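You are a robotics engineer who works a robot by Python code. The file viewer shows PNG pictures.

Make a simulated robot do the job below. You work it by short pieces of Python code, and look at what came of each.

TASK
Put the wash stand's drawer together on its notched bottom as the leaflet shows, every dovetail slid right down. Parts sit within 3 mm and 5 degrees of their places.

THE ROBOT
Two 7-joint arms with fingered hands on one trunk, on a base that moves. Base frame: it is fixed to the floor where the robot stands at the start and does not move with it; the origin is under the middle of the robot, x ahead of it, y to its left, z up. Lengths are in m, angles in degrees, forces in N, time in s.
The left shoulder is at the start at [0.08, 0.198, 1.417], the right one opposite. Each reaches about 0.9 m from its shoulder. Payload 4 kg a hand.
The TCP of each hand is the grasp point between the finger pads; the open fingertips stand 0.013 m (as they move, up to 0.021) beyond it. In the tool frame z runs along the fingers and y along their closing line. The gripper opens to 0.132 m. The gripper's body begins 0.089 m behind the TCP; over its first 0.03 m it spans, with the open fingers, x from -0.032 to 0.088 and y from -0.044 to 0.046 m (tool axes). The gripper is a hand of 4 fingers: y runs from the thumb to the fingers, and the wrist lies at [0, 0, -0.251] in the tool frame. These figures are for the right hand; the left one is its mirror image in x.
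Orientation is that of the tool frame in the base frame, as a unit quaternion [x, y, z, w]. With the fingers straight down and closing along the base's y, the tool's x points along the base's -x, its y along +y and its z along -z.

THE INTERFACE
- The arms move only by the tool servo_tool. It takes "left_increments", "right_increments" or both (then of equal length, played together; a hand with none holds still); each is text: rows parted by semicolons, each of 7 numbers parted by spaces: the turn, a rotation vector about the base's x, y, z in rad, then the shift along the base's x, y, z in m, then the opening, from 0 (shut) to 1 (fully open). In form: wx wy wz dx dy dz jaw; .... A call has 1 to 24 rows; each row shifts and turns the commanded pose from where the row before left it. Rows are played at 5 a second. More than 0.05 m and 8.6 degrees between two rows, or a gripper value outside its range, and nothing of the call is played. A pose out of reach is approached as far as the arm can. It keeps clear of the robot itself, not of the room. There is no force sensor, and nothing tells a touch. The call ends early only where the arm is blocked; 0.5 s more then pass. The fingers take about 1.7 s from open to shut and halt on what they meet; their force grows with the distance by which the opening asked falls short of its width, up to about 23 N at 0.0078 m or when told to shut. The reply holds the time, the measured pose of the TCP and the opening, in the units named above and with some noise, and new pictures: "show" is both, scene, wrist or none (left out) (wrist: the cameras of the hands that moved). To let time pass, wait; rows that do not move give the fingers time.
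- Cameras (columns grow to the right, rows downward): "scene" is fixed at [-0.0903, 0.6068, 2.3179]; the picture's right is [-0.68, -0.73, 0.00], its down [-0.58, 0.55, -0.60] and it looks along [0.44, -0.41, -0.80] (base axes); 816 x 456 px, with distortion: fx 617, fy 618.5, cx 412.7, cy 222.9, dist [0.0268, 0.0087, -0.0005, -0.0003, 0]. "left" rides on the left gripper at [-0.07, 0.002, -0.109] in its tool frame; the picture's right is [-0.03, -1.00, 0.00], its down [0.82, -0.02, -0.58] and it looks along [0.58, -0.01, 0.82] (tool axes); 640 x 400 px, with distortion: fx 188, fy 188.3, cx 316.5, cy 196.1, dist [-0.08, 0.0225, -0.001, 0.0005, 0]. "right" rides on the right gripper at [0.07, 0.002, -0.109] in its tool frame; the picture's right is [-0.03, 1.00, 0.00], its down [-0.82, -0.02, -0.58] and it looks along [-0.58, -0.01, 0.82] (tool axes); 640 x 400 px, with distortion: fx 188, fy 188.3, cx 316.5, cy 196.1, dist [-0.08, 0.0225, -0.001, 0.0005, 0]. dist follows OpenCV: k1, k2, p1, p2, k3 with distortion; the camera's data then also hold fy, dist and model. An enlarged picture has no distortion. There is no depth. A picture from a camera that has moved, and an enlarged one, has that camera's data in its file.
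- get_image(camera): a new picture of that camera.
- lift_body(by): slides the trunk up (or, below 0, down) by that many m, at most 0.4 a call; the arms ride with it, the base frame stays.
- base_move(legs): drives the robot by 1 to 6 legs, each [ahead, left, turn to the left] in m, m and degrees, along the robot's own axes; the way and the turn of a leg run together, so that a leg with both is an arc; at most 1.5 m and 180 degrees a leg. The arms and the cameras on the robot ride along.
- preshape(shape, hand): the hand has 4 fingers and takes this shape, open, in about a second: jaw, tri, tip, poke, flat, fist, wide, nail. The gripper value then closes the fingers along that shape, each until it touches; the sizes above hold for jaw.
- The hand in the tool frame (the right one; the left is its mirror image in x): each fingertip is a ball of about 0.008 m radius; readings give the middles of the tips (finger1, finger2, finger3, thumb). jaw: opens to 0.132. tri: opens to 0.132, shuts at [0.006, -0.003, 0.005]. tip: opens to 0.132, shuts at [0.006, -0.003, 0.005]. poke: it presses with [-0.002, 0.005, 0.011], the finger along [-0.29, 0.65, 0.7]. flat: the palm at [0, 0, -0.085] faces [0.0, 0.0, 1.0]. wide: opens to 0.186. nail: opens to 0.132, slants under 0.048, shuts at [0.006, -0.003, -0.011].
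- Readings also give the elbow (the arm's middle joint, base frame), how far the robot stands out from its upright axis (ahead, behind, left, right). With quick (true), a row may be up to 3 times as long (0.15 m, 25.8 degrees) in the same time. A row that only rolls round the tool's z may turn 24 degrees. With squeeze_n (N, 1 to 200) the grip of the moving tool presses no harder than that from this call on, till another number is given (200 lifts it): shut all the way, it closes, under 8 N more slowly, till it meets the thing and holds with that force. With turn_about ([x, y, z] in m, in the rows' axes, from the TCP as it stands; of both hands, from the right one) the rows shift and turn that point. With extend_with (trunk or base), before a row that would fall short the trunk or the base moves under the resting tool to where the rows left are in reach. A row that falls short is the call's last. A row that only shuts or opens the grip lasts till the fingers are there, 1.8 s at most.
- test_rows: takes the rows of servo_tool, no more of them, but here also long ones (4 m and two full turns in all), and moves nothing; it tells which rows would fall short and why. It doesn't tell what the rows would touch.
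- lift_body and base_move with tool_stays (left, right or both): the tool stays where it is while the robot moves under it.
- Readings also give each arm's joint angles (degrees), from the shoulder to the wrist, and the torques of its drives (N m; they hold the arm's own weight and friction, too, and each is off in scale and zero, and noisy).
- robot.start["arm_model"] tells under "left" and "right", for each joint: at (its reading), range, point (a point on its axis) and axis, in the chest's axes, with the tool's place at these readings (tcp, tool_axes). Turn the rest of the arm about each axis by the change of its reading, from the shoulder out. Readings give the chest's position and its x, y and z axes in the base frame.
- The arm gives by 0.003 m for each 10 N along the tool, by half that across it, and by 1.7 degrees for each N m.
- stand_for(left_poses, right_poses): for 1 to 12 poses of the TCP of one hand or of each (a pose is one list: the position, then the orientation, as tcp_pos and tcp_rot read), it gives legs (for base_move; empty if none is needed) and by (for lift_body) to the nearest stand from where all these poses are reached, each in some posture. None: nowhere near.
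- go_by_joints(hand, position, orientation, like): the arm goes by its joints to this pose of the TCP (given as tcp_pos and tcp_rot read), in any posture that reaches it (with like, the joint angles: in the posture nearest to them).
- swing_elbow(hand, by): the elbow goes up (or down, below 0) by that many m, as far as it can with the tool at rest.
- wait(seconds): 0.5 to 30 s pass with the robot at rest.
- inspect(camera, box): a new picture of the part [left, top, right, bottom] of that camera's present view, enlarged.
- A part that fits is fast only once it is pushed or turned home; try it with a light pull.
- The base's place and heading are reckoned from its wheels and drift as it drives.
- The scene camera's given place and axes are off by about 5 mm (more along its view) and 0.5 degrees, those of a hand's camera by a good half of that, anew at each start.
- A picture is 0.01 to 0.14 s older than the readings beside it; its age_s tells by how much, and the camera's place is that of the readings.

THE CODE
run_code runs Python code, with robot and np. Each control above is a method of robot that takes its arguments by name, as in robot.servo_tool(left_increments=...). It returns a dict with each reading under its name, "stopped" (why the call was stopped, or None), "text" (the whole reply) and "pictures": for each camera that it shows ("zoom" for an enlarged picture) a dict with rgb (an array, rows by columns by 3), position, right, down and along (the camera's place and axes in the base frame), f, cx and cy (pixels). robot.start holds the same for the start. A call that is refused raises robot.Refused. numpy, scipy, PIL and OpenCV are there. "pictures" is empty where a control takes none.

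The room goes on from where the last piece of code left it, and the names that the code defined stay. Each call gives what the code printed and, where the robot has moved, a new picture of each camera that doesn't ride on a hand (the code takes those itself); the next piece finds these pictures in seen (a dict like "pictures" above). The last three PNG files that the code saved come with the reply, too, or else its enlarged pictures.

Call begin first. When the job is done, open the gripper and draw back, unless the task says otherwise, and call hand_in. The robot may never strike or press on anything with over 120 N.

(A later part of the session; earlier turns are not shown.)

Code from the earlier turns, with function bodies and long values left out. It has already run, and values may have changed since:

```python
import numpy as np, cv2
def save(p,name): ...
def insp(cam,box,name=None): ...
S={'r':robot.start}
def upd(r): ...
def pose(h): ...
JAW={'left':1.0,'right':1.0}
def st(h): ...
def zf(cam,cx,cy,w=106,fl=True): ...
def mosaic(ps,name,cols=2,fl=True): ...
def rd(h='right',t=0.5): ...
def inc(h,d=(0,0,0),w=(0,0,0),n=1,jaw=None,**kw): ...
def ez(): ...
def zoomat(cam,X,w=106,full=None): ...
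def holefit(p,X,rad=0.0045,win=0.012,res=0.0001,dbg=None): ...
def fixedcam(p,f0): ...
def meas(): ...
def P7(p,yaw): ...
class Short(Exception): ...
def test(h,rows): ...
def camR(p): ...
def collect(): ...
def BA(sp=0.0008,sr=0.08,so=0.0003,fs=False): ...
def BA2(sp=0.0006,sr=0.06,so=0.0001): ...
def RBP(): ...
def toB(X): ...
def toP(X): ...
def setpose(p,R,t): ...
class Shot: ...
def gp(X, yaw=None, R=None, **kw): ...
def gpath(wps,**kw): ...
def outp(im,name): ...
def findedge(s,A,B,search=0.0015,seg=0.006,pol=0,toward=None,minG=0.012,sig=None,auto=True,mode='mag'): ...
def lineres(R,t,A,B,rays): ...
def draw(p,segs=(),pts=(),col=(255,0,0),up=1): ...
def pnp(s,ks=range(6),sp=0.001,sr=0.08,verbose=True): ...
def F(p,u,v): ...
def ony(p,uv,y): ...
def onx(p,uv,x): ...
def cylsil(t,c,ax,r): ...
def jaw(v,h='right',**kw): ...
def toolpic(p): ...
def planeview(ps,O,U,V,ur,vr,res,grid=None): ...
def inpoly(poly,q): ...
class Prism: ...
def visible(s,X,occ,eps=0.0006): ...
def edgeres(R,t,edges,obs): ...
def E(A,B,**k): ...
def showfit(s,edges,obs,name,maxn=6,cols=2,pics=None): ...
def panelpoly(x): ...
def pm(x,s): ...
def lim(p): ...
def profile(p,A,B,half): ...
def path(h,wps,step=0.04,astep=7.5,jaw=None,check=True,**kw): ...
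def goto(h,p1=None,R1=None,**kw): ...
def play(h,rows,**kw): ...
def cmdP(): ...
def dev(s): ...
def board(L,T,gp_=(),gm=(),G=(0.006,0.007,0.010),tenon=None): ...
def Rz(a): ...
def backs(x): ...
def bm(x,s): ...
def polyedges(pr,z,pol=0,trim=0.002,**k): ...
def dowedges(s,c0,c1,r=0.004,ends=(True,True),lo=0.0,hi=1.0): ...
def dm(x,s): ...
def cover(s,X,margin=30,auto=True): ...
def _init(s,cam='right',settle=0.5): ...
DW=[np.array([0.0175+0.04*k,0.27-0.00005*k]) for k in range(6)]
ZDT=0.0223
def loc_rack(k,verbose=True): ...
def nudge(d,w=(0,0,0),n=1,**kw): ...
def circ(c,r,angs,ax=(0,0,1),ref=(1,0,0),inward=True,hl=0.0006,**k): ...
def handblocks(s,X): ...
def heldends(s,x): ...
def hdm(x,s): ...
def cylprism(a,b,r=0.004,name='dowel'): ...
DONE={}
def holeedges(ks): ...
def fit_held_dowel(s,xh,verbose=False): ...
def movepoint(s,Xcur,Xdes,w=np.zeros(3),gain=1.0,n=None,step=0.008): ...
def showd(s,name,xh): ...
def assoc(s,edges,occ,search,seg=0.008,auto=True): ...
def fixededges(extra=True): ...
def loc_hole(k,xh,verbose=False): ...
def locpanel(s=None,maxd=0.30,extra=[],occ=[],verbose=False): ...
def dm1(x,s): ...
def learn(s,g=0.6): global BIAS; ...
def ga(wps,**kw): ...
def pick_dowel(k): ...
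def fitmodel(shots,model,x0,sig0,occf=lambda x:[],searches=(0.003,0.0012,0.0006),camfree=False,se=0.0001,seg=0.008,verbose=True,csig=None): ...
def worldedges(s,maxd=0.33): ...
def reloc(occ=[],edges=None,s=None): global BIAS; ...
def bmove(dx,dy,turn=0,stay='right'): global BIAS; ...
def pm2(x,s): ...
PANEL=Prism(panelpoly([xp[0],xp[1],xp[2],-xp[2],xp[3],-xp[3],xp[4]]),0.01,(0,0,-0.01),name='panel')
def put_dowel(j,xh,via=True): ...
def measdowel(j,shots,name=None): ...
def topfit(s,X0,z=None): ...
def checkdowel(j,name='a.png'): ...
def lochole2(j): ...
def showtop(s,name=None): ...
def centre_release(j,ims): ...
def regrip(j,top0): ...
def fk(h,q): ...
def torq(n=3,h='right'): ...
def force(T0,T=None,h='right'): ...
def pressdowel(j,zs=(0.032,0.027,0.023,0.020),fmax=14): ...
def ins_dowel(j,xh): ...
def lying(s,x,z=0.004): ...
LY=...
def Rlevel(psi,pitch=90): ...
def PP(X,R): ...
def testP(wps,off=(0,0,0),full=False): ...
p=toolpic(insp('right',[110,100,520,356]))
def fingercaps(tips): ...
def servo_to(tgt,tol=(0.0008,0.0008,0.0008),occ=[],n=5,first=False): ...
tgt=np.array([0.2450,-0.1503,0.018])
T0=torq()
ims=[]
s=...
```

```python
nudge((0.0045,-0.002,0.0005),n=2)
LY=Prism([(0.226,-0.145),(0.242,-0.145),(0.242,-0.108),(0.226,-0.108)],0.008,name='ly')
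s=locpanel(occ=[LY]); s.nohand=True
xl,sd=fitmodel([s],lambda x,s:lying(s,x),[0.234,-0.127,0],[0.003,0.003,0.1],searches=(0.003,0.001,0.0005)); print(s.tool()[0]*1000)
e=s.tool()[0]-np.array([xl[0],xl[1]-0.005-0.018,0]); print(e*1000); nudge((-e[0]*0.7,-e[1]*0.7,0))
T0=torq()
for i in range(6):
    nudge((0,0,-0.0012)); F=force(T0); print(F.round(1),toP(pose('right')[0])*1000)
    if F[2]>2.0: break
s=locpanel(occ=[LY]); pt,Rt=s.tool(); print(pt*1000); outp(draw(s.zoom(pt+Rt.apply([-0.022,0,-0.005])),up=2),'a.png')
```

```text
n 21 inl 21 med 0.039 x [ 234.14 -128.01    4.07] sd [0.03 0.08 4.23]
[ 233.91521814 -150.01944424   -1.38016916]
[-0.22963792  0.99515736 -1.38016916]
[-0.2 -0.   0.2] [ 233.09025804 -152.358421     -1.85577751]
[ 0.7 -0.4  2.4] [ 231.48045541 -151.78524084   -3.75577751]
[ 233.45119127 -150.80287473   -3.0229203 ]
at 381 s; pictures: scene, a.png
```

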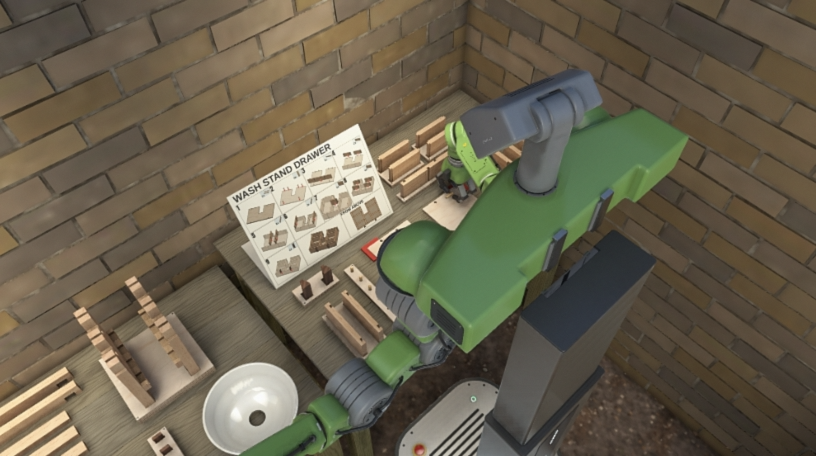

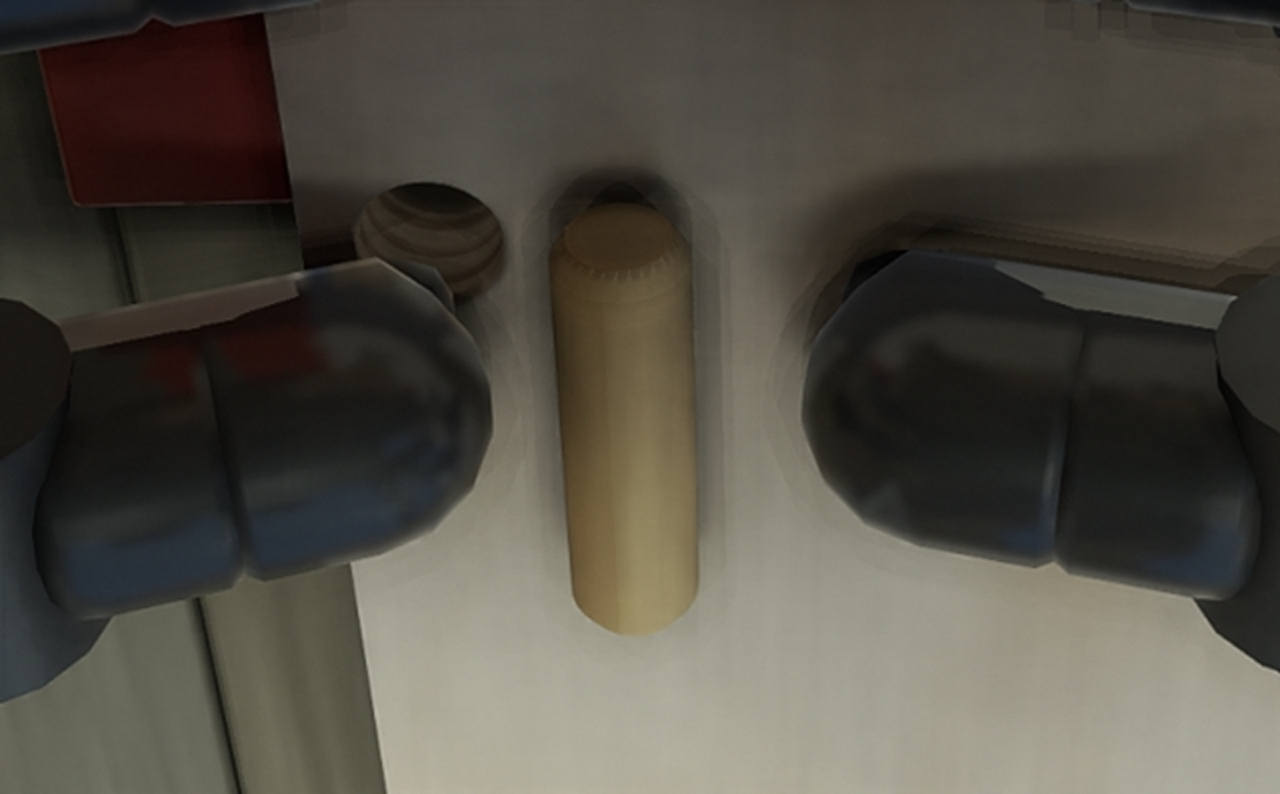

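```python
r=jaw(0.0,squeeze_n=5); rd(); print(S['r']['right_fingertips'])
def handzoom(X=(-0.022,0,-0.005)):
    s=Shot(); pt,Rt=s.tool(); return s,s.zoom(pt+Rt.apply(X))
ims=[handzoom()[1]]
nudge((0,0,0.008)); ims.append(handzoom()[1]); print(S['r']['right_fingertips'])
rd(t=4); ims.append(handzoom()[1]); print(S['r']['right_fingertips'])
mosaic(ims,'a.png',fl=False); insp('scene',[420,170,500,225],'c.png')
```

```text
[[0.0176, 0.0064, -0.0105], [-0.0178, 0.0116, -0.0111], [-0.0182, -0.0097, -0.0109], [0.0181, -0.0072, -0.0116]]
[[0.0185, 0.0057, -0.0118], [-0.0176, 0.0087, -0.0107], [-0.019, -0.0086, -0.0112], [0.0176, -0.0075, -0.0113]]
[[0.0185, 0.0057, -0.0118], [-0.0176, 0.0087, -0.0107], [-0.019, -0.0086, -0.0112], [0.0176, -0.0075, -0.0113]]
at 388 s; pictures: scene, a.png, c.png
```

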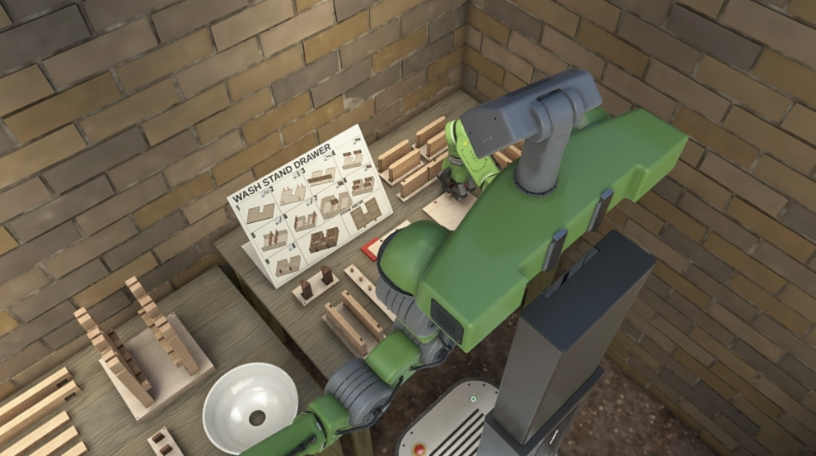

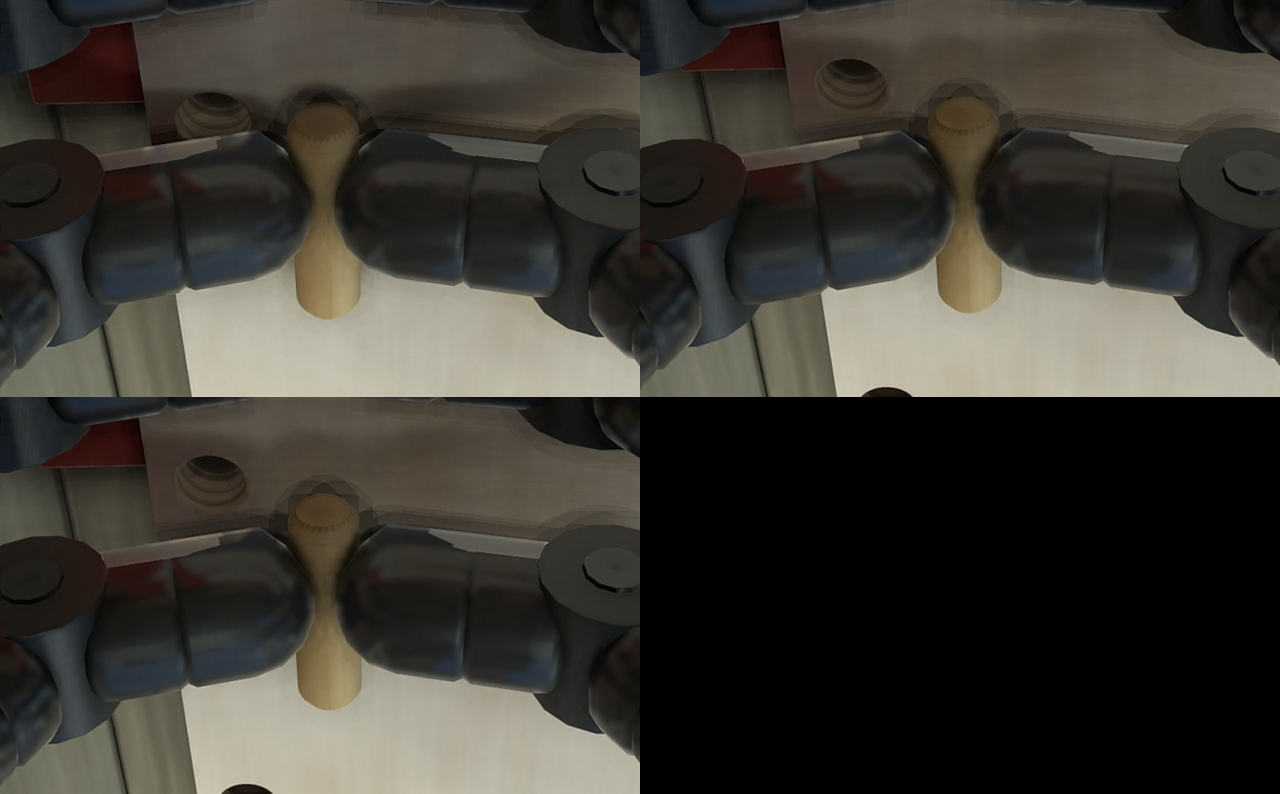

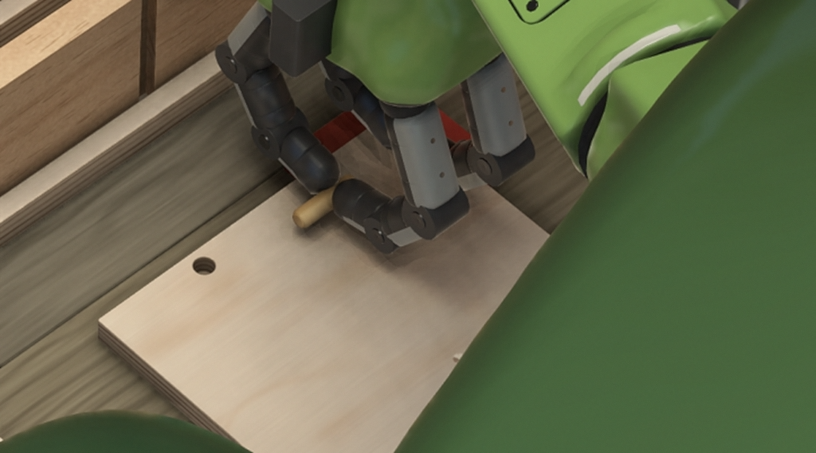

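```python
nudge((0,0,0.04),n=5)
ga([((0.14,-0.05,0.06),90),((0.10,0.12,0.07),110)],step=0.025)
print(S['r']['right_fingertips']); ims=[handzoom()[1]]
bmove(-0.12,0.03); s=reloc()
ga([((0.08,0.16,0.09),150),((0.06,0.20,0.10),180)],step=0.025,astep=6); st('right'); ims.append(handzoom()[1])
print(testP([((0.04,0.24,0.11),Rlevel(0,45)),((0.02,0.27,0.10),Rlevel(0,90)),((0.02,0.27,0.04),Rlevel(0,90))],full=True))
mosaic(ims,'a.png',fl=False); print(S['r']['right_fingertips'])
```

```text
[[0.0185, 0.0057, -0.0118], [-0.0176, 0.0087, -0.0107], [-0.019, -0.0086, -0.0112], [0.0176, -0.0075, -0.0113]]
base [0.0918, 0.0716, -0.3] None [0.0929, 0.0736, 1.4136]
n 65 inl 65 med 0.035 x [0.] sd [1000.      0.56    0.6     0.4     0.16    0.13    0.04]
reloc: shift [-0.5 -2.2 -0.1] yaw 0.1 PB [ 0.4991 -0.1712  0.8325] -1.06
right t=401.6 [0.5616 0.025  0.9319] rv [  0.54   0.36 178.97] w 0.0008 q [-21.4, -9.4, 51.7, 61.0, 132.8, 130.3, -115.0]
every row is in reach
right fingertips at the last pose, as now bent (base frame): [[0.511, 0.093, 0.89], [0.512, 0.089, 0.854], [0.512, 0.107, 0.854], [0.511, 0.105, 0.89]]
[[0.0185, 0.0057, -0.0118], [-0.0176, 0.0087, -0.0107], [-0.019, -0.0086, -0.0112], [0.0176, -0.0075, -0.0113]]
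at 402 s; pictures: scene, a.png
```

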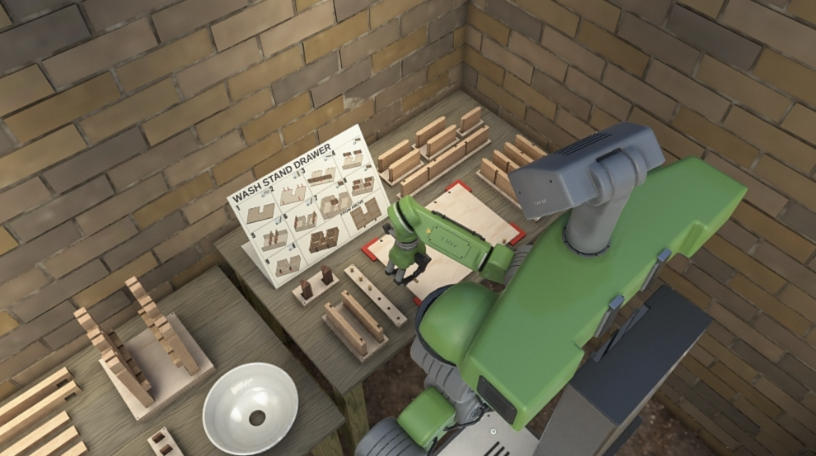

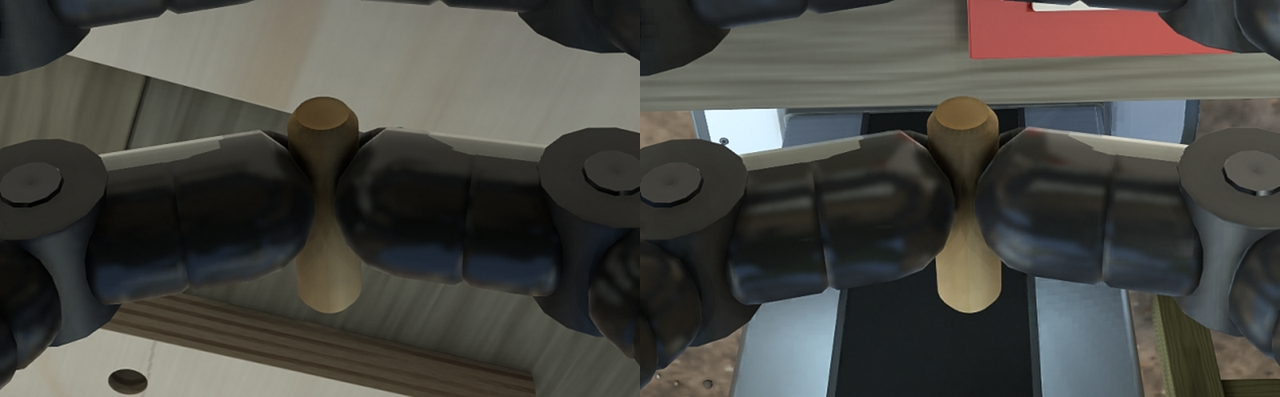

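```python
ga([((0.04,0.24,0.11),Rlevel(0,45))],step=0.02,astep=4); st('right'); print(S['r']['right_elbow'])
ga([((0.022,0.27,0.10),Rlevel(0,90))],step=0.02,astep=4); st('right'); print(S['r']['right_elbow'],S['r']['chest position'])
s,p=handzoom(); save(s.full,'a.png'); save(p,'b.png'); insp('scene',[330,250,530,420],'c.png'); print(dev(s))
```

```text
right t=405.1 [0.54   0.0669 0.9414] rv [-68.33   1.07 165.28] w 0.0008 q [-45.9, -30.6, 36.4, 93.6, 123.1, 81.6, -62.9]
[0.1478, -0.1517, 1.1071]
right t=407.9 [0.5237 0.0967 0.933 ] rv [-126.69    1.08  127.05] w 0.0006 q [-66.2, -15.7, 11.6, 71.9, 57.8, 81.2, 0.7]
[0.1633, -0.147, 1.0834] [0.0922, 0.0742, 1.4143]
(array([-1.67702621,  2.51039776, -0.18981893]), array([-0.12191772,  0.29570563,  0.18127187]))
at 408 s; pictures: scene, a.png, b.png, c.png
```

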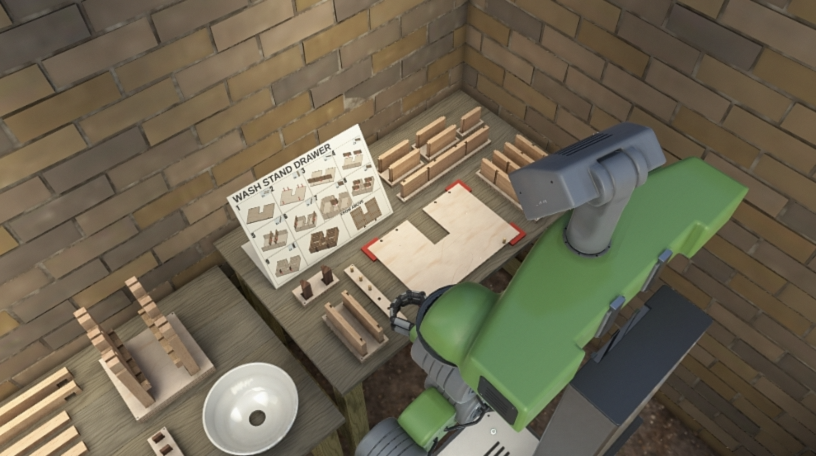

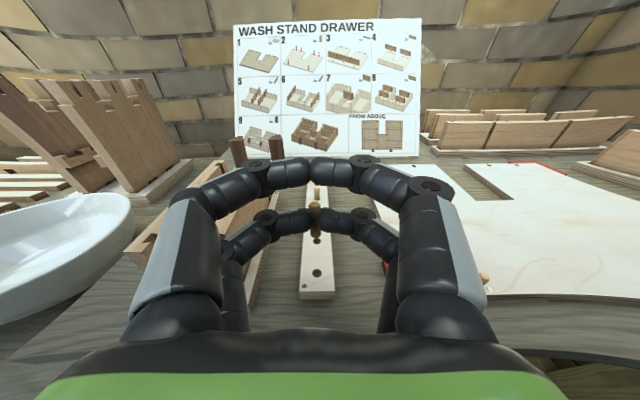

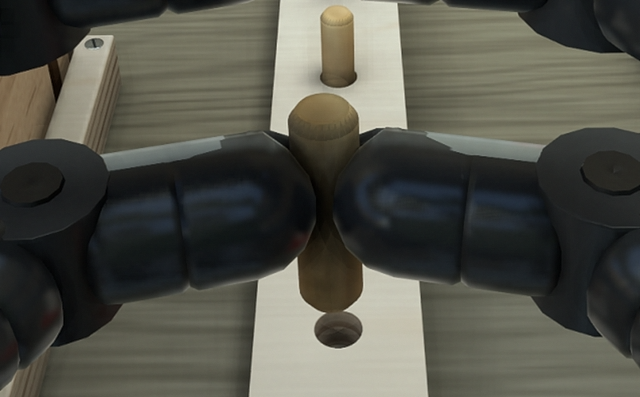

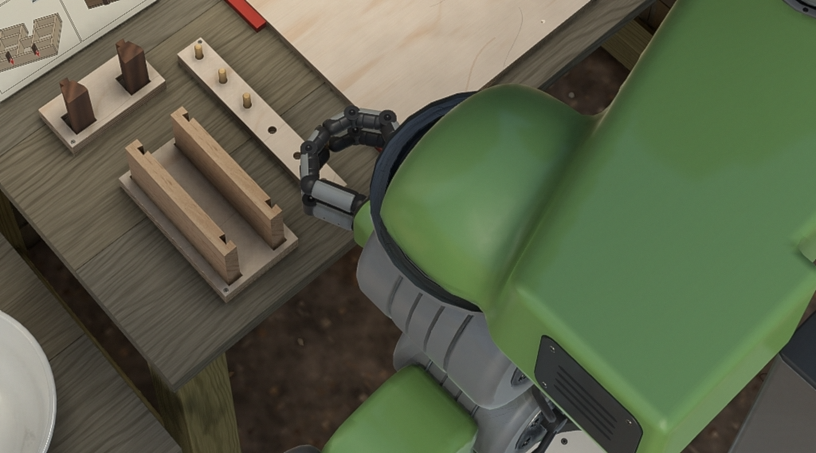

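```python
ZR=0.0044
def rackedges(s,empty,full,x=(0.00465,0.015,-0.0025)):
    o=[]
    for k in empty: o+=circ((*DW[k],ZR),x[0],range(0,360,20),pol=1,inward=False,minG=0.02)
    for k in full: o+=dowedges(s,(*DW[k],0.008),(*DW[k],ZDT),0.00393,ends=(False,True))
    o+=polyedges(Prism([(x[2],0.27-x[1]),(0.2375,0.26975-x[1]),(0.2375,0.26975+x[1]),(x[2],0.27+x[1])],0.001,(0,0,ZR-0.001),name='rack'),0.001,pol=1,seg=0.012)
    return o
def fitlevel(s,x0):
    s.nohand=True
    def ends(x):
        c=np.array(x[:3]); d=np.array([1,x[3],x[4]]); d/=np.linalg.norm(d); return np.r_[c+d*0.0137,c-d*0.0137]
    def m(x,s):
        a,b=heldends(s,ends(x)); ax=(a-b)/np.linalg.norm(a-b); o=[]
        for off,w in cylsil(s.t,(a+b)/2,ax,0.00397):
            o+=[E(b+ax*0.0003+off,b+ax*0.006+off,pol=1,tw=-w,mode='chroma',seg=0.002,minG=0.008),E(a-ax*0.003+off,a+off,pol=1,tw=-w,mode='chroma',seg=0.002,minG=0.008)]
        return o+circ(a,0.00397,range(-70,71,14),ax,a-s.t,pol=1,mode='chroma',minG=0.008)+circ(b,0.00397,range(-70,71,14),ax,s.t-b,pol=1,mode='chroma',minG=0.008)
    x,sd=fitmodel([s],m,x0,[0.0007,0.002,0.0005,0.05,0.02],searches=(0.002,0.001,0.0005)); s.nohand=False; s.hm=m(x,s); s.hob=fitmodel.OB[0]
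    return x,ends(x)
XL0=[-0.023,0.0007,-0.0067,0,0]
xv,xh=fitlevel(s,XL0); outp(draw(p,[(e['A'],e['B']) for e in s.hm],[o[4] for o in s.hob],up=2),'a.png')
a,b=heldends(s,xh); held=cylprism(a,b,0.0045,'held')
xr,sd=fitmodel([s],lambda x,s:rackedges(s,[0,1,2],[3,4,5],x)+polyedges(PANEL,0.01,pol=1,seg=0.012,maxd=0.3),[0.00465,0.015,-0.0025],[0.001]*3,occf=lambda x:[held]+list(DONE.values()),searches=(0.003,0.001,0.0005),camfree=True)
showfit(s,rackedges(s,[0,1,2],[3,4,5],xr),fitmodel.OB[0],'b.png',4); print(dev(s)); a,b=heldends(s,xh); print(a*1000,b*1000)
```

```text
n 30 inl 24 med 0.1 x [-22.74   1.01  -6.25  -4.08 -11.88] sd [0.33 0.04 0.37 3.29 8.37]
n 64 inl 64 med 0.038 x [ 4.53 15.89 -0.22] sd [0.02 0.04 0.1  0.79 0.98 0.29 0.19 0.15 0.31]
(array([-1.50888698,  1.72557737, -0.31810351]), array([0.0069035 , 0.31617604, 0.10223282]))
[ 13.31457378 269.61288462  90.64435139] [ 13.48903339 269.50486044  63.24511974]
at 408 s; pictures: a.png, b.png
```

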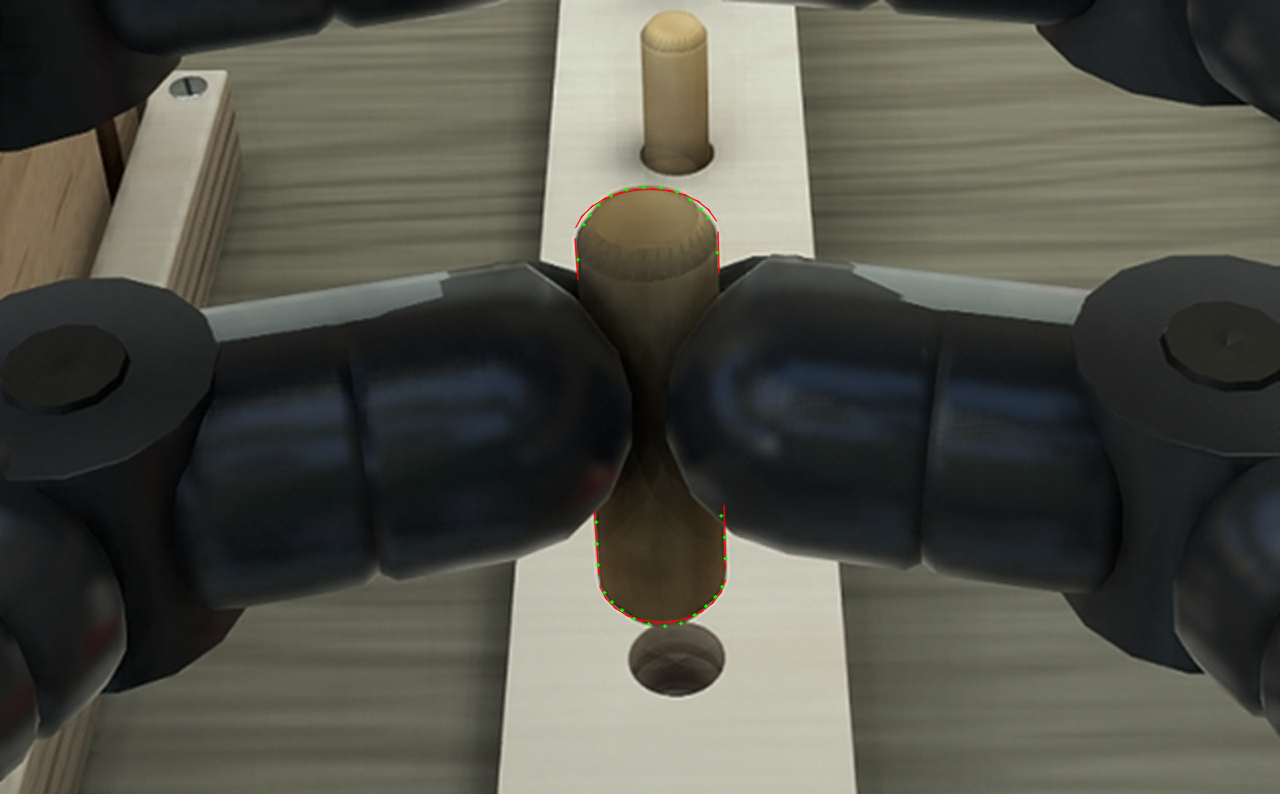

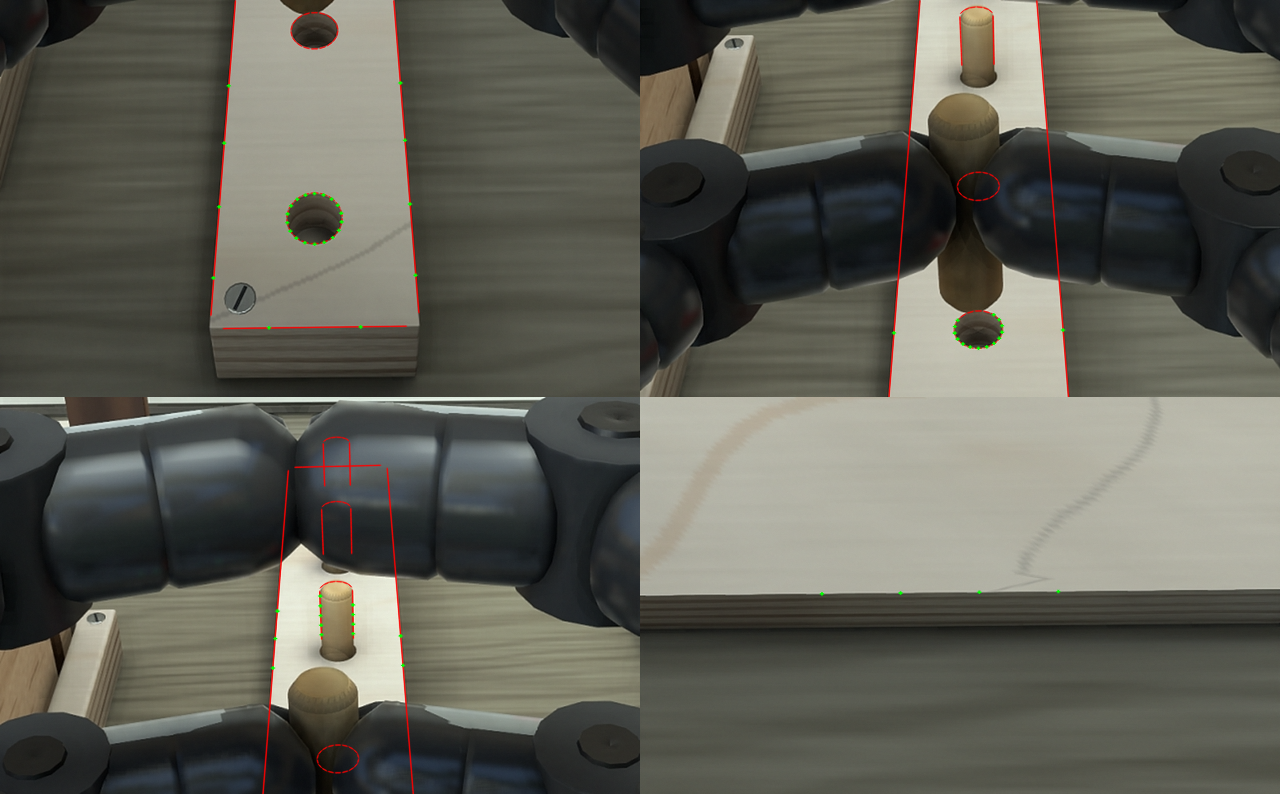

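```python
DW[0]=np.array([0.0175,0.27]); HR=np.array([*DW[0],ZR])
def loc_level():
    s=Shot(); pt,Rt=s.tool(); cover(s,pt+Rt.apply([-0.03,0,-0.005]),margin=110); xv,xh=fitlevel(s,XL0)
    def occ(x): a,b=heldends(s,xh); return [cylprism(a,b,0.0045,'held')]+list(DONE.values())
    m=rackedges(s,[1,2],[3,4,5],xr)+circ(HR,0.0045,range(-60,61,15),ref=s.t-HR,pol=1,inward=False,minG=0.02,force=True)+polyedges(PANEL,0.01,pol=1,seg=0.012,maxd=0.3)
    fitmodel([s],lambda x,s:m,[0],[1],occf=occ,searches=(0.003,0.001,0.0005),camfree=True,verbose=False); s.m=m; s.ob=fitmodel.OB[0]
    return s,xh
movepoint(s,b,HR+[0,0,0.02],step=0.01)
s,xh=loc_level(); a,b=heldends(s,xh); print((b-HR)*1000,(a-b)*1000)
movepoint(s,b,HR+[0,0,0.0045],step=0.008)
for i in range(5):
    s,xh=loc_level(); a,b=heldends(s,xh); e=b-HR; print(e*1000,(a-b)*1000,fitmodel.sd[-3:]*1000)
    if np.linalg.norm(e[:2])<0.0006 and i>0: break
    movepoint(s,b,HR+[0,0,0.004],gain=0.5)
p=s.z[0]; outp(draw(p,[(e['A'],e['B']) for e in s.m],[o[4] for o in s.ob if o[3] is p],up=2),'a.png'); insp('scene',[370,290,440,340],'c.png'); st('right')
```

```text
n 30 inl 25 med 0.089 x [-22.71   1.02  -6.29  -3.69  -9.84] sd [0.33 0.04 0.37 3.7  8.38]
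[-0.48413387 -0.27636041 20.57403758] [-0.05568539  0.06459221 27.39986728]
n 31 inl 26 med 0.096 x [-22.66   1.01  -6.35  -4.84 -10.95] sd [0.32 0.03 0.36 2.62 8.17]
[1.13277955 0.00670135 4.50887539] [-0.08478123  0.11803882 27.39961458] [0.09063112 0.11997431 0.24379691]
n 32 inl 25 med 0.097 x [-22.71   0.99  -6.36  -4.15  -1.34] sd [0.32 0.03 0.36 2.72 8.25]
[ 0.00055889 -0.42033244  3.20326061] [ 0.18758906  0.08566061 27.39922394] [0.0957047  0.11532919 0.2466746 ]
right t=412.4 [0.5267 0.0972 0.8766] rv [-126.69    0.9   127.05] w 0.0006 q [-65.3, -5.8, 4.7, 57.1, 52.4, 83.1, 12.4]
at 412 s; pictures: scene, a.png, c.png
```

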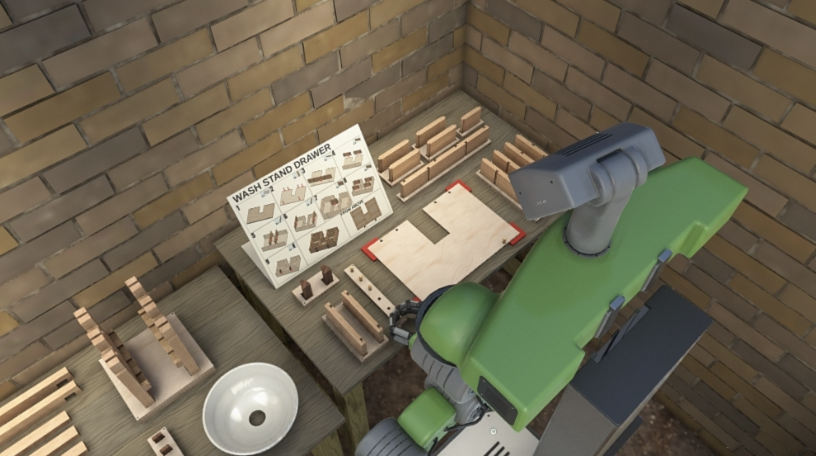

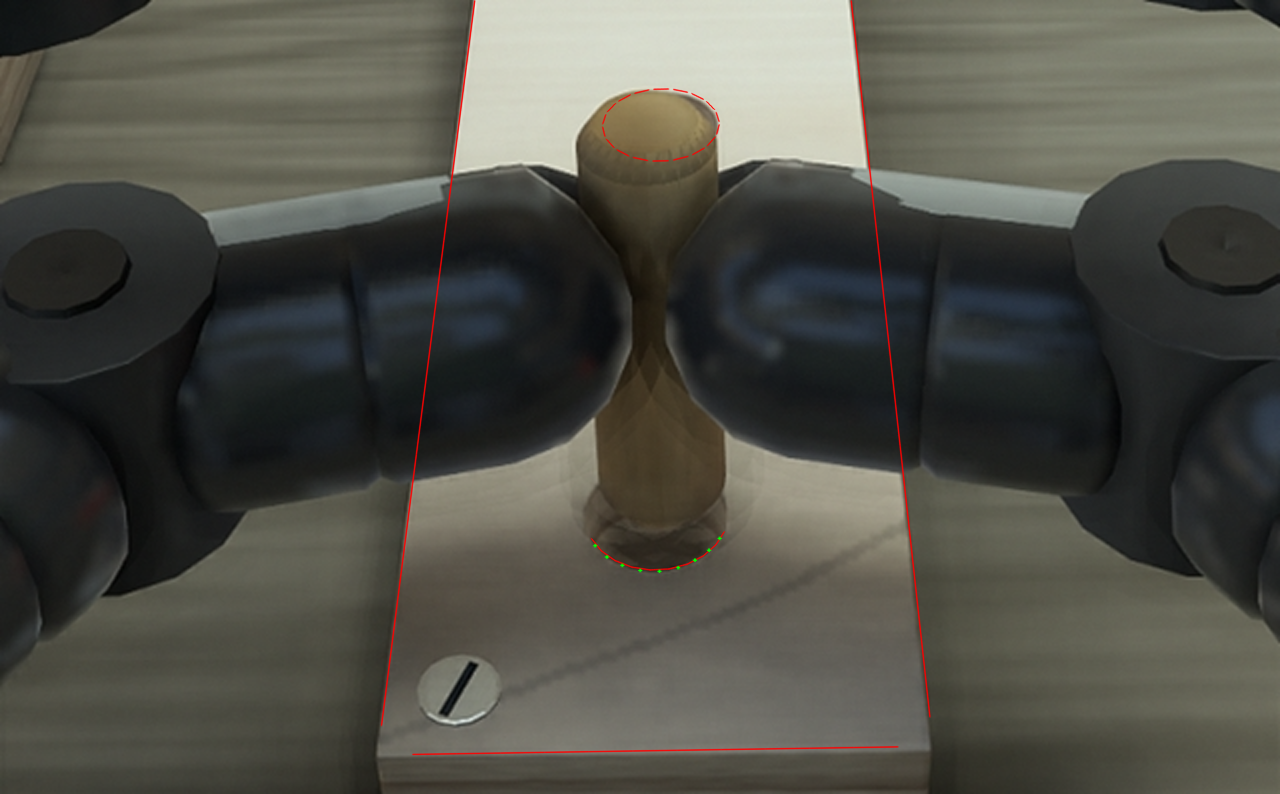

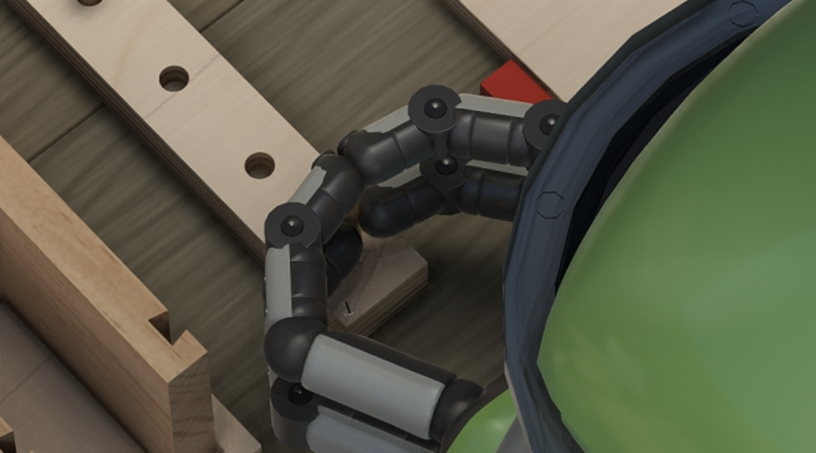

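```python
T0=torq(); ims=[]
for i in range(5):
    nudge((0,0.0002 if i==0 else 0,-0.002)); F=force(T0); s,p=handzoom((-0.025,0,-0.005)); ims.append(p['rgb'][40:390,170:470]); print(F.round(1),s.tool()[0]*1000,S['r']['right_fingertips'][1:3])
    if F[2]>2.0: break
mosaic(ims,'a.png',cols=5)
```

```text
[ 0.1  0.1 -0. ] [ 23.51484468 269.72098282  42.23519335] [[-0.0176, 0.0087, -0.0107], [-0.019, -0.0086, -0.0112]]
[-0.1  0.2  0.3] [ 24.06689144 270.53894771  39.5845659 ] [[-0.0176, 0.0087, -0.0107], [-0.019, -0.0086, -0.0112]]
[-0.4 -0.1  0.3] [ 23.4298986  271.10762534  38.34610316] [[-0.0176, 0.0087, -0.0107], [-0.019, -0.0086, -0.0112]]
[-0.4 -0.2  0.5] [ 21.86718228 270.94513225  38.09806209] [[-0.0176, 0.0087, -0.0107], [-0.019, -0.0086, -0.0112]]
[-0.3 -0.4  0.8] [ 23.26809632 270.93712814  33.6994011 ] [[-0.0176, 0.0087, -0.0107], [-0.019, -0.0086, -0.0112]]
at 424 s; pictures: scene, a.png
```

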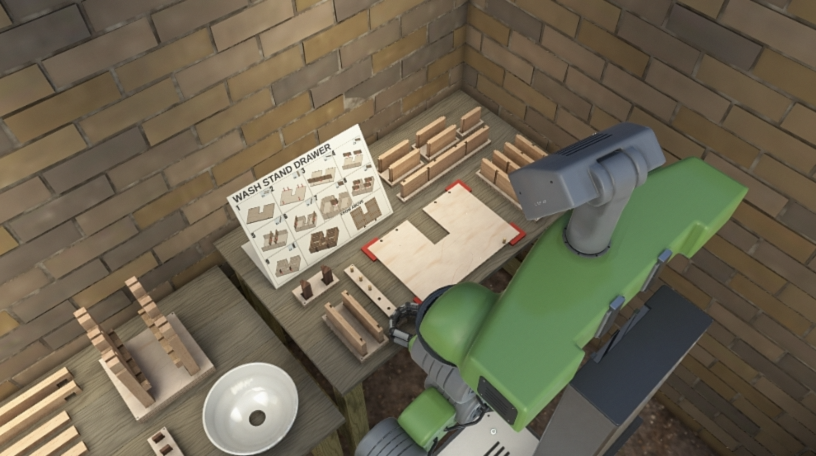

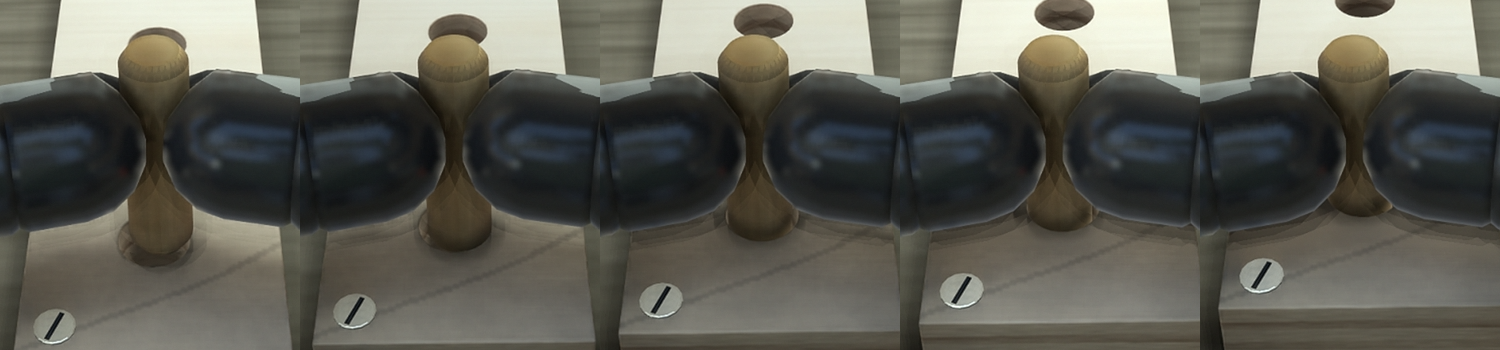

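```python
jaw(0.16); s,p=handzoom((-0.025,0,-0.005)); ims=[p]
nudge((0,0,0.066),n=6); s=Shot(); ims.append(s.zoom(HR+[0,0,0.01]))
ga([((0.04,0.24,0.11),Rlevel(0,45)),((0.06,0.20,0.11),180),((0.08,0.2,0.11),135),((0.06,0.25,0.10),90)],step=0.03,astep=6); st('right')
r=upd(robot.preshape(shape='jaw',hand='right')); JAW['right']=1.0; r=jaw(0.14); print(r['right_fingertips'])
s=Shot(); ims.append(s.zoom(HR+[0,0,0.01])); mosaic(ims,'a.png',fl=False)
```

```text
right t=435.2 [0.5617 0.0771 0.9313] rv [-0.13  0.25 88.7 ] w 0.02 q [-27.7, 1.3, 36.5, 67.8, 130.1, 134.1, -21.1]
[[0.0185, 0.0145, 0.0045], [-0.0182, 0.0155, 0.004], [-0.0176, -0.0155, 0.0034], [0.0181, -0.0191, 0.0051]]
at 439 s; pictures: scene, a.png
```

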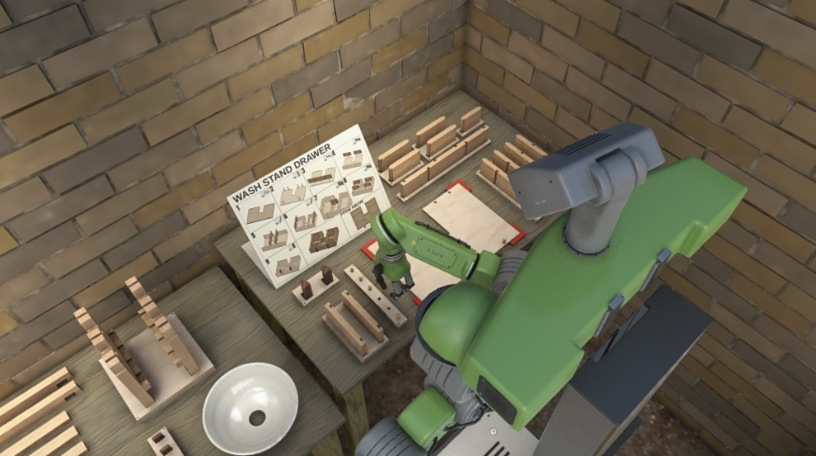

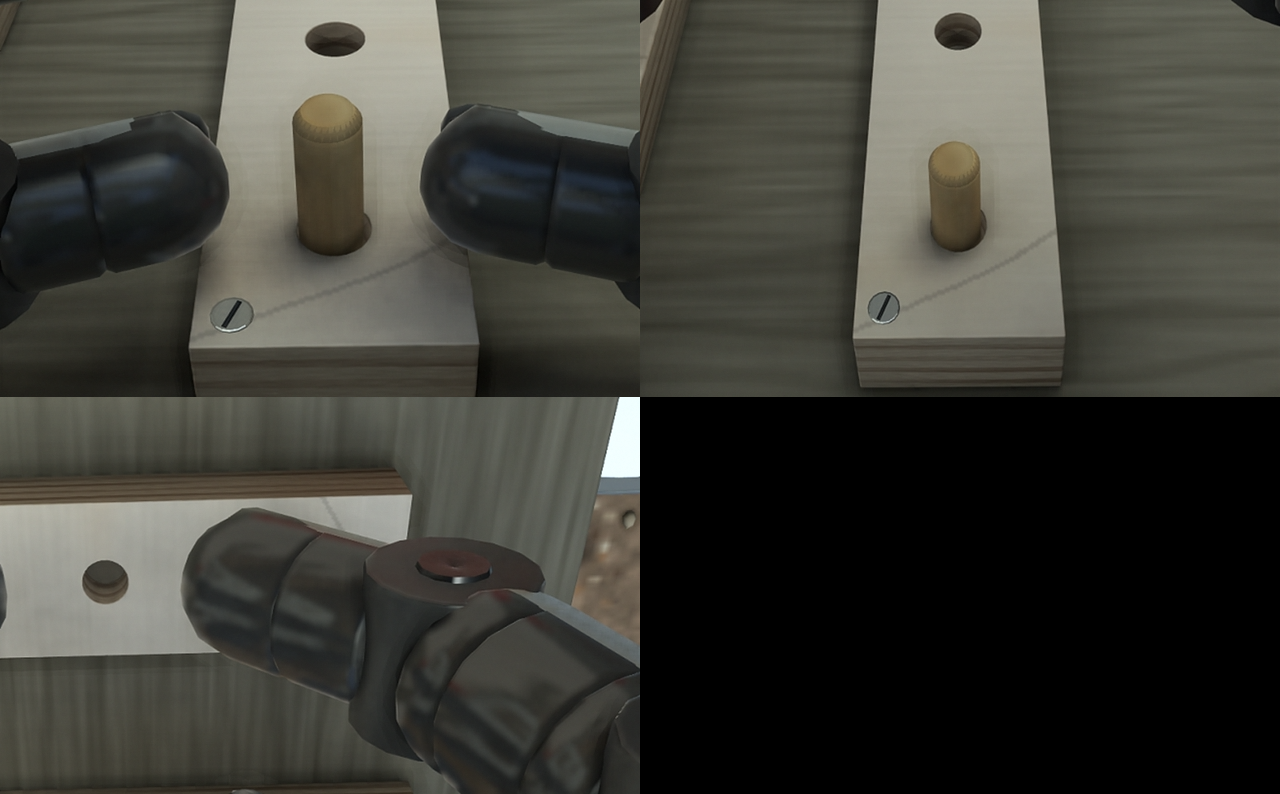

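```python
def tipfit(s,idx=(0,3),r=0.0077):
    pt,Rt=s.tool(); out=[]; s.tm=[]; s.nohand=True
    for i in idx:
        t0=s.tips[i]; sg=np.sign(t0[1])
        def m(x,s):
            c=pt+Rt.apply([x[0],x[1],0.005]); ax=(s.t-c)/np.linalg.norm(s.t-c)
            return circ(c,x[2],range(-54,55,9),ax,Rt.apply([0,-sg,0]),inward=False,pol=1,minG=0.03)
        x,sd=fitmodel([s],m,[t0[0],t0[1],r],[0.002,0.002,0.0002],searches=(0.002,0.001,0.0005),verbose=False); out.append(x); s.tm+=m(x,s)
    s.nohand=False; return np.array(out)
def loc_rack(k,rest,verbose=False):
    s=Shot(); cover(s,(*DW[k],0.015),margin=100)
    m=rackedges(s,[j for j in range(6) if j not in rest and abs(j-k)<=2],[j for j in rest if j!=k and abs(j-k)<=3],xr)
    occ=[cylprism(np.array([*DW[j],0.0235]),np.array([*DW[j],0.004]),0.0045,'rd') for j in rest]
    m=[e for e in m if np.linalg.norm(e['A'][:2]-DW[k])<0.11]; 
    for e in m:
        if e.get('mode')=='chroma': e['force']=True
    fitmodel([s],lambda x,s:m,[0],[1],occf=lambda x:occ,searches=(0.003,0.001,0.0005),camfree=True,verbose=verbose); s.ob=fitmodel.OB[0]; s.m=m
    x,sd=fitmodel([s],lambda x,s:dowedges(s,(x[0],x[1],0.008),(x[2],x[3],ZDT),0.00393,ends=(False,True)),[*DW[k],*DW[k]],[0.0005,0.0003,0.002,0.001],searches=(0.002,0.001,0.0005),verbose=verbose)
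    s.dw=x; s.dm=dowedges(s,(x[0],x[1],0.008),(x[2],x[3],ZDT),0.00393,ends=(False,True))
    return s
bmove(0.11,-0.02); ga([((0.08,0.16,0.09),90)]); s=reloc()
k=0; rest=[0,3,4,5]
tgt=np.array([DW[k][0]+0.0008,DW[k][1]+0.018,0.022])
ga([((tgt[0],0.25,0.08),90),((tgt[0],tgt[1],0.08),90),((tgt[0],tgt[1],0.048),90)])
s=loc_rack(k,rest,True); learn(s,0.8); print(dev(s))
ga([(tgt,90)],step=0.01); s=loc_rack(k,rest,True); tp=tipfit(s); print(tp*1000,s.tips,(s.tool()[0]-tgt)*1000)
outp(draw(s.z[0],[(e['A'],e['B']) for e in s.tm+s.dm+s.m],up=2),'a.png')
```

```text
base [0.2028, 0.0503, -0.0] None [0.2045, 0.0541, 1.4141]
n 61 inl 61 med 0.054 x [0.] sd [1000.      0.68    0.83    0.53    0.22    0.19    0.08]
reloc: shift [-1.4  1.   1.2] yaw 0.02 PB [ 0.5005 -0.1722  0.8325] -1.08
n 55 inl 55 med 0.013 x [0.] sd [1000.      1.02    0.96    0.38    0.15    0.16    0.17]
n 16 inl 16 med 0.015 x [ 17.15 269.98  17.14 270.22] sd [0.06 0.28 0.05 0.07]
(array([ 1.2299223 ,  1.84483897, -1.43500669]), array([ 0.01230102, -0.19647478, -0.04867065]))
n 45 inl 45 med 0.017 x [0.] sd [1000.      1.03    0.98    0.41    0.16    0.14    0.22]
n 16 inl 15 med 0.015 x [ 17.12 270.04  17.06 270.09] sd [0.07 0.28 0.06 0.08]
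[[ 18.84088074  18.01301118   7.67835374]
 [ 18.68654662 -16.60222891   7.85001993]] [[ 0.0181  0.0167  0.0052]
 [-0.0184  0.0173  0.0042]
 [-0.0181 -0.0173  0.0045]
 [ 0.0178 -0.0173  0.0045]] [-0.73477403 -0.2826195   0.77414352]
at 448 s; pictures: scene, a.png
```

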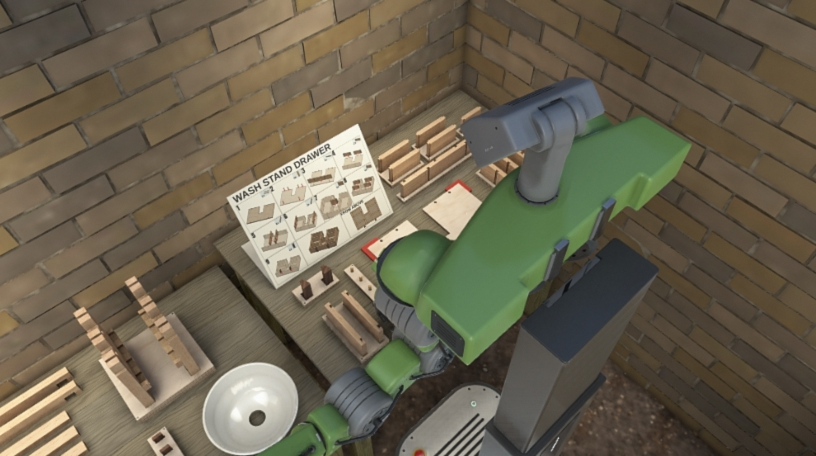

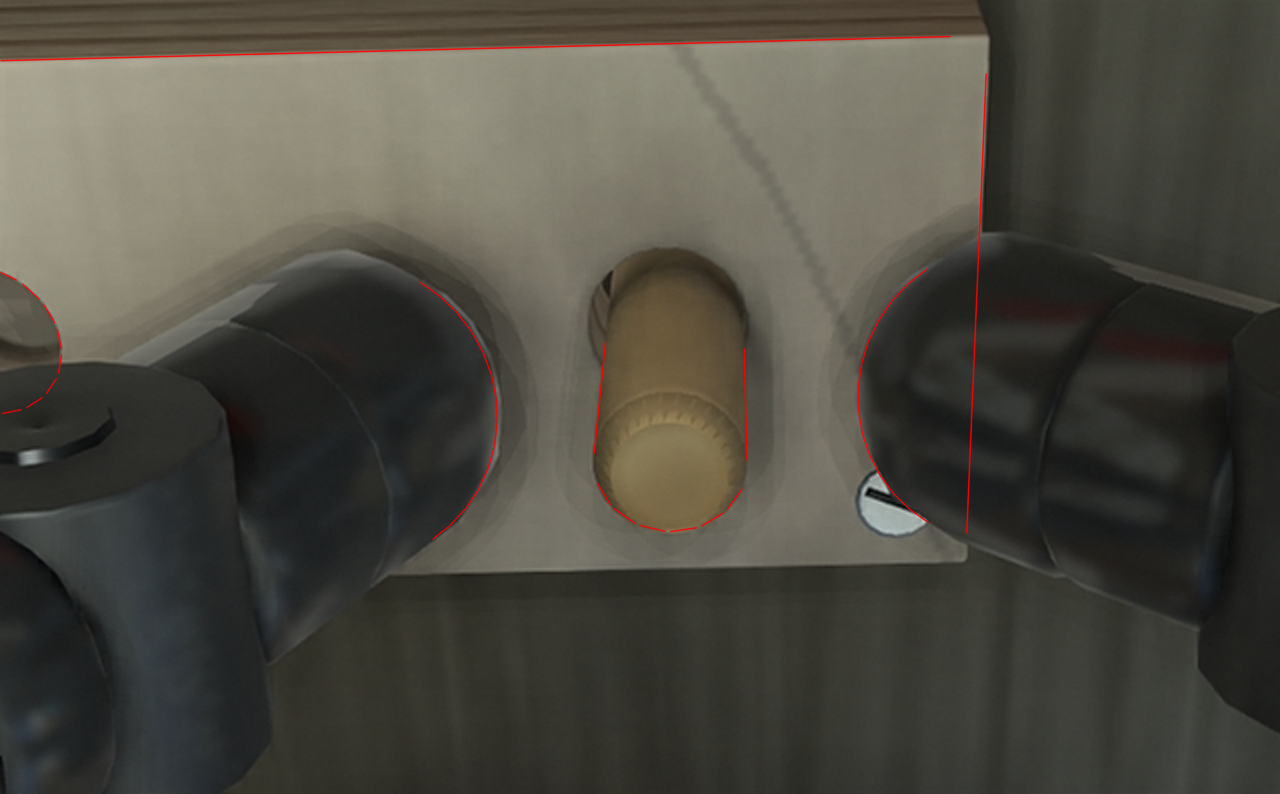

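```python
def align_grip(k,rest,s=None):
    for i in range(10):
        s=s or loc_rack(k,rest); tp=tipfit(s).mean(0); pt,Rt=s.tool(); pc=pt+Rt.apply([tp[0],tp[1],0.005])
        u=(0.017-0.008)/(ZDT-0.008); want=np.array([*(s.dw[:2]*(1-u)+s.dw[2:]*u),0.017]); e=pc-want; print('  grip err',(e*1000).round(2),(tp*1000).round(2))
        if abs(e[0])<0.0009 and abs(e[1])<0.0003 and abs(e[2])<0.0012: break
        nudge(-e*0.6+(np.array([0,0,0.0006*np.sign(-e[2])]) if np.linalg.norm(e)<0.0012 else 0)); s=None
    else: raise Short('no alignment')
    top=Rt.inv().apply(np.array([*s.dw[2:],ZDT])-pt); print('top',top*1000)
    jaw(0.0,squeeze_n=8); rd()
    x0=np.array([top[0],0.001,top[2],top[0],0.001,top[2]+0.0273])
    nudge((0,0,0.002)); s=Shot(); print('  closed',fit_held_dowel(s,x0)[:2]*1000)
    nudge((0,0,0.043),n=6)
    s=Shot(); xh=fit_held_dowel(s,x0,True); print('held',xh*1000,S['r']['right_fingertips']); assert len(s.hob)>15
    return s,xh
s,xh=align_grip(k,rest,s); ims=[s.z[0]]
for i in range(3): nudge((0,-0.02,0.003),n=2)
s=Shot(); print(fit_held_dowel(s,xh)*1000); ims.append(s.z[0]); mosaic(ims,'a.png',fl=False)
```

```text
grip err [-0.22 -1.11  0.74] [18.76  0.71  7.76]
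  grip err [ 0.04 -0.4   0.3 ] [18.76  0.71  7.75]
  grip err [-0.07 -0.18 -0.19] [18.75  0.7   7.75]
top [18.51641283  0.63526776 -0.49426408]
  closed [18.56251128  1.53469883]
n 22 inl 17 med 0.034 x [18.46  1.44 17.58  1.07] sd [0.07 0.06 0.04 0.05]
held [18.45705478  1.43943941 -0.49426408 17.57671089  1.07264551 26.80573592] [[0.0184, 0.0114, 0.0056], [-0.0188, 0.0052, 0.005], [-0.0175, -0.006, 0.0037], [0.0188, -0.0088, 0.0049]]
[18.92048392  1.65006822 -0.49426408 17.58675227  1.10643311 26.80573592]
at 458 s; pictures: scene, a.png
```

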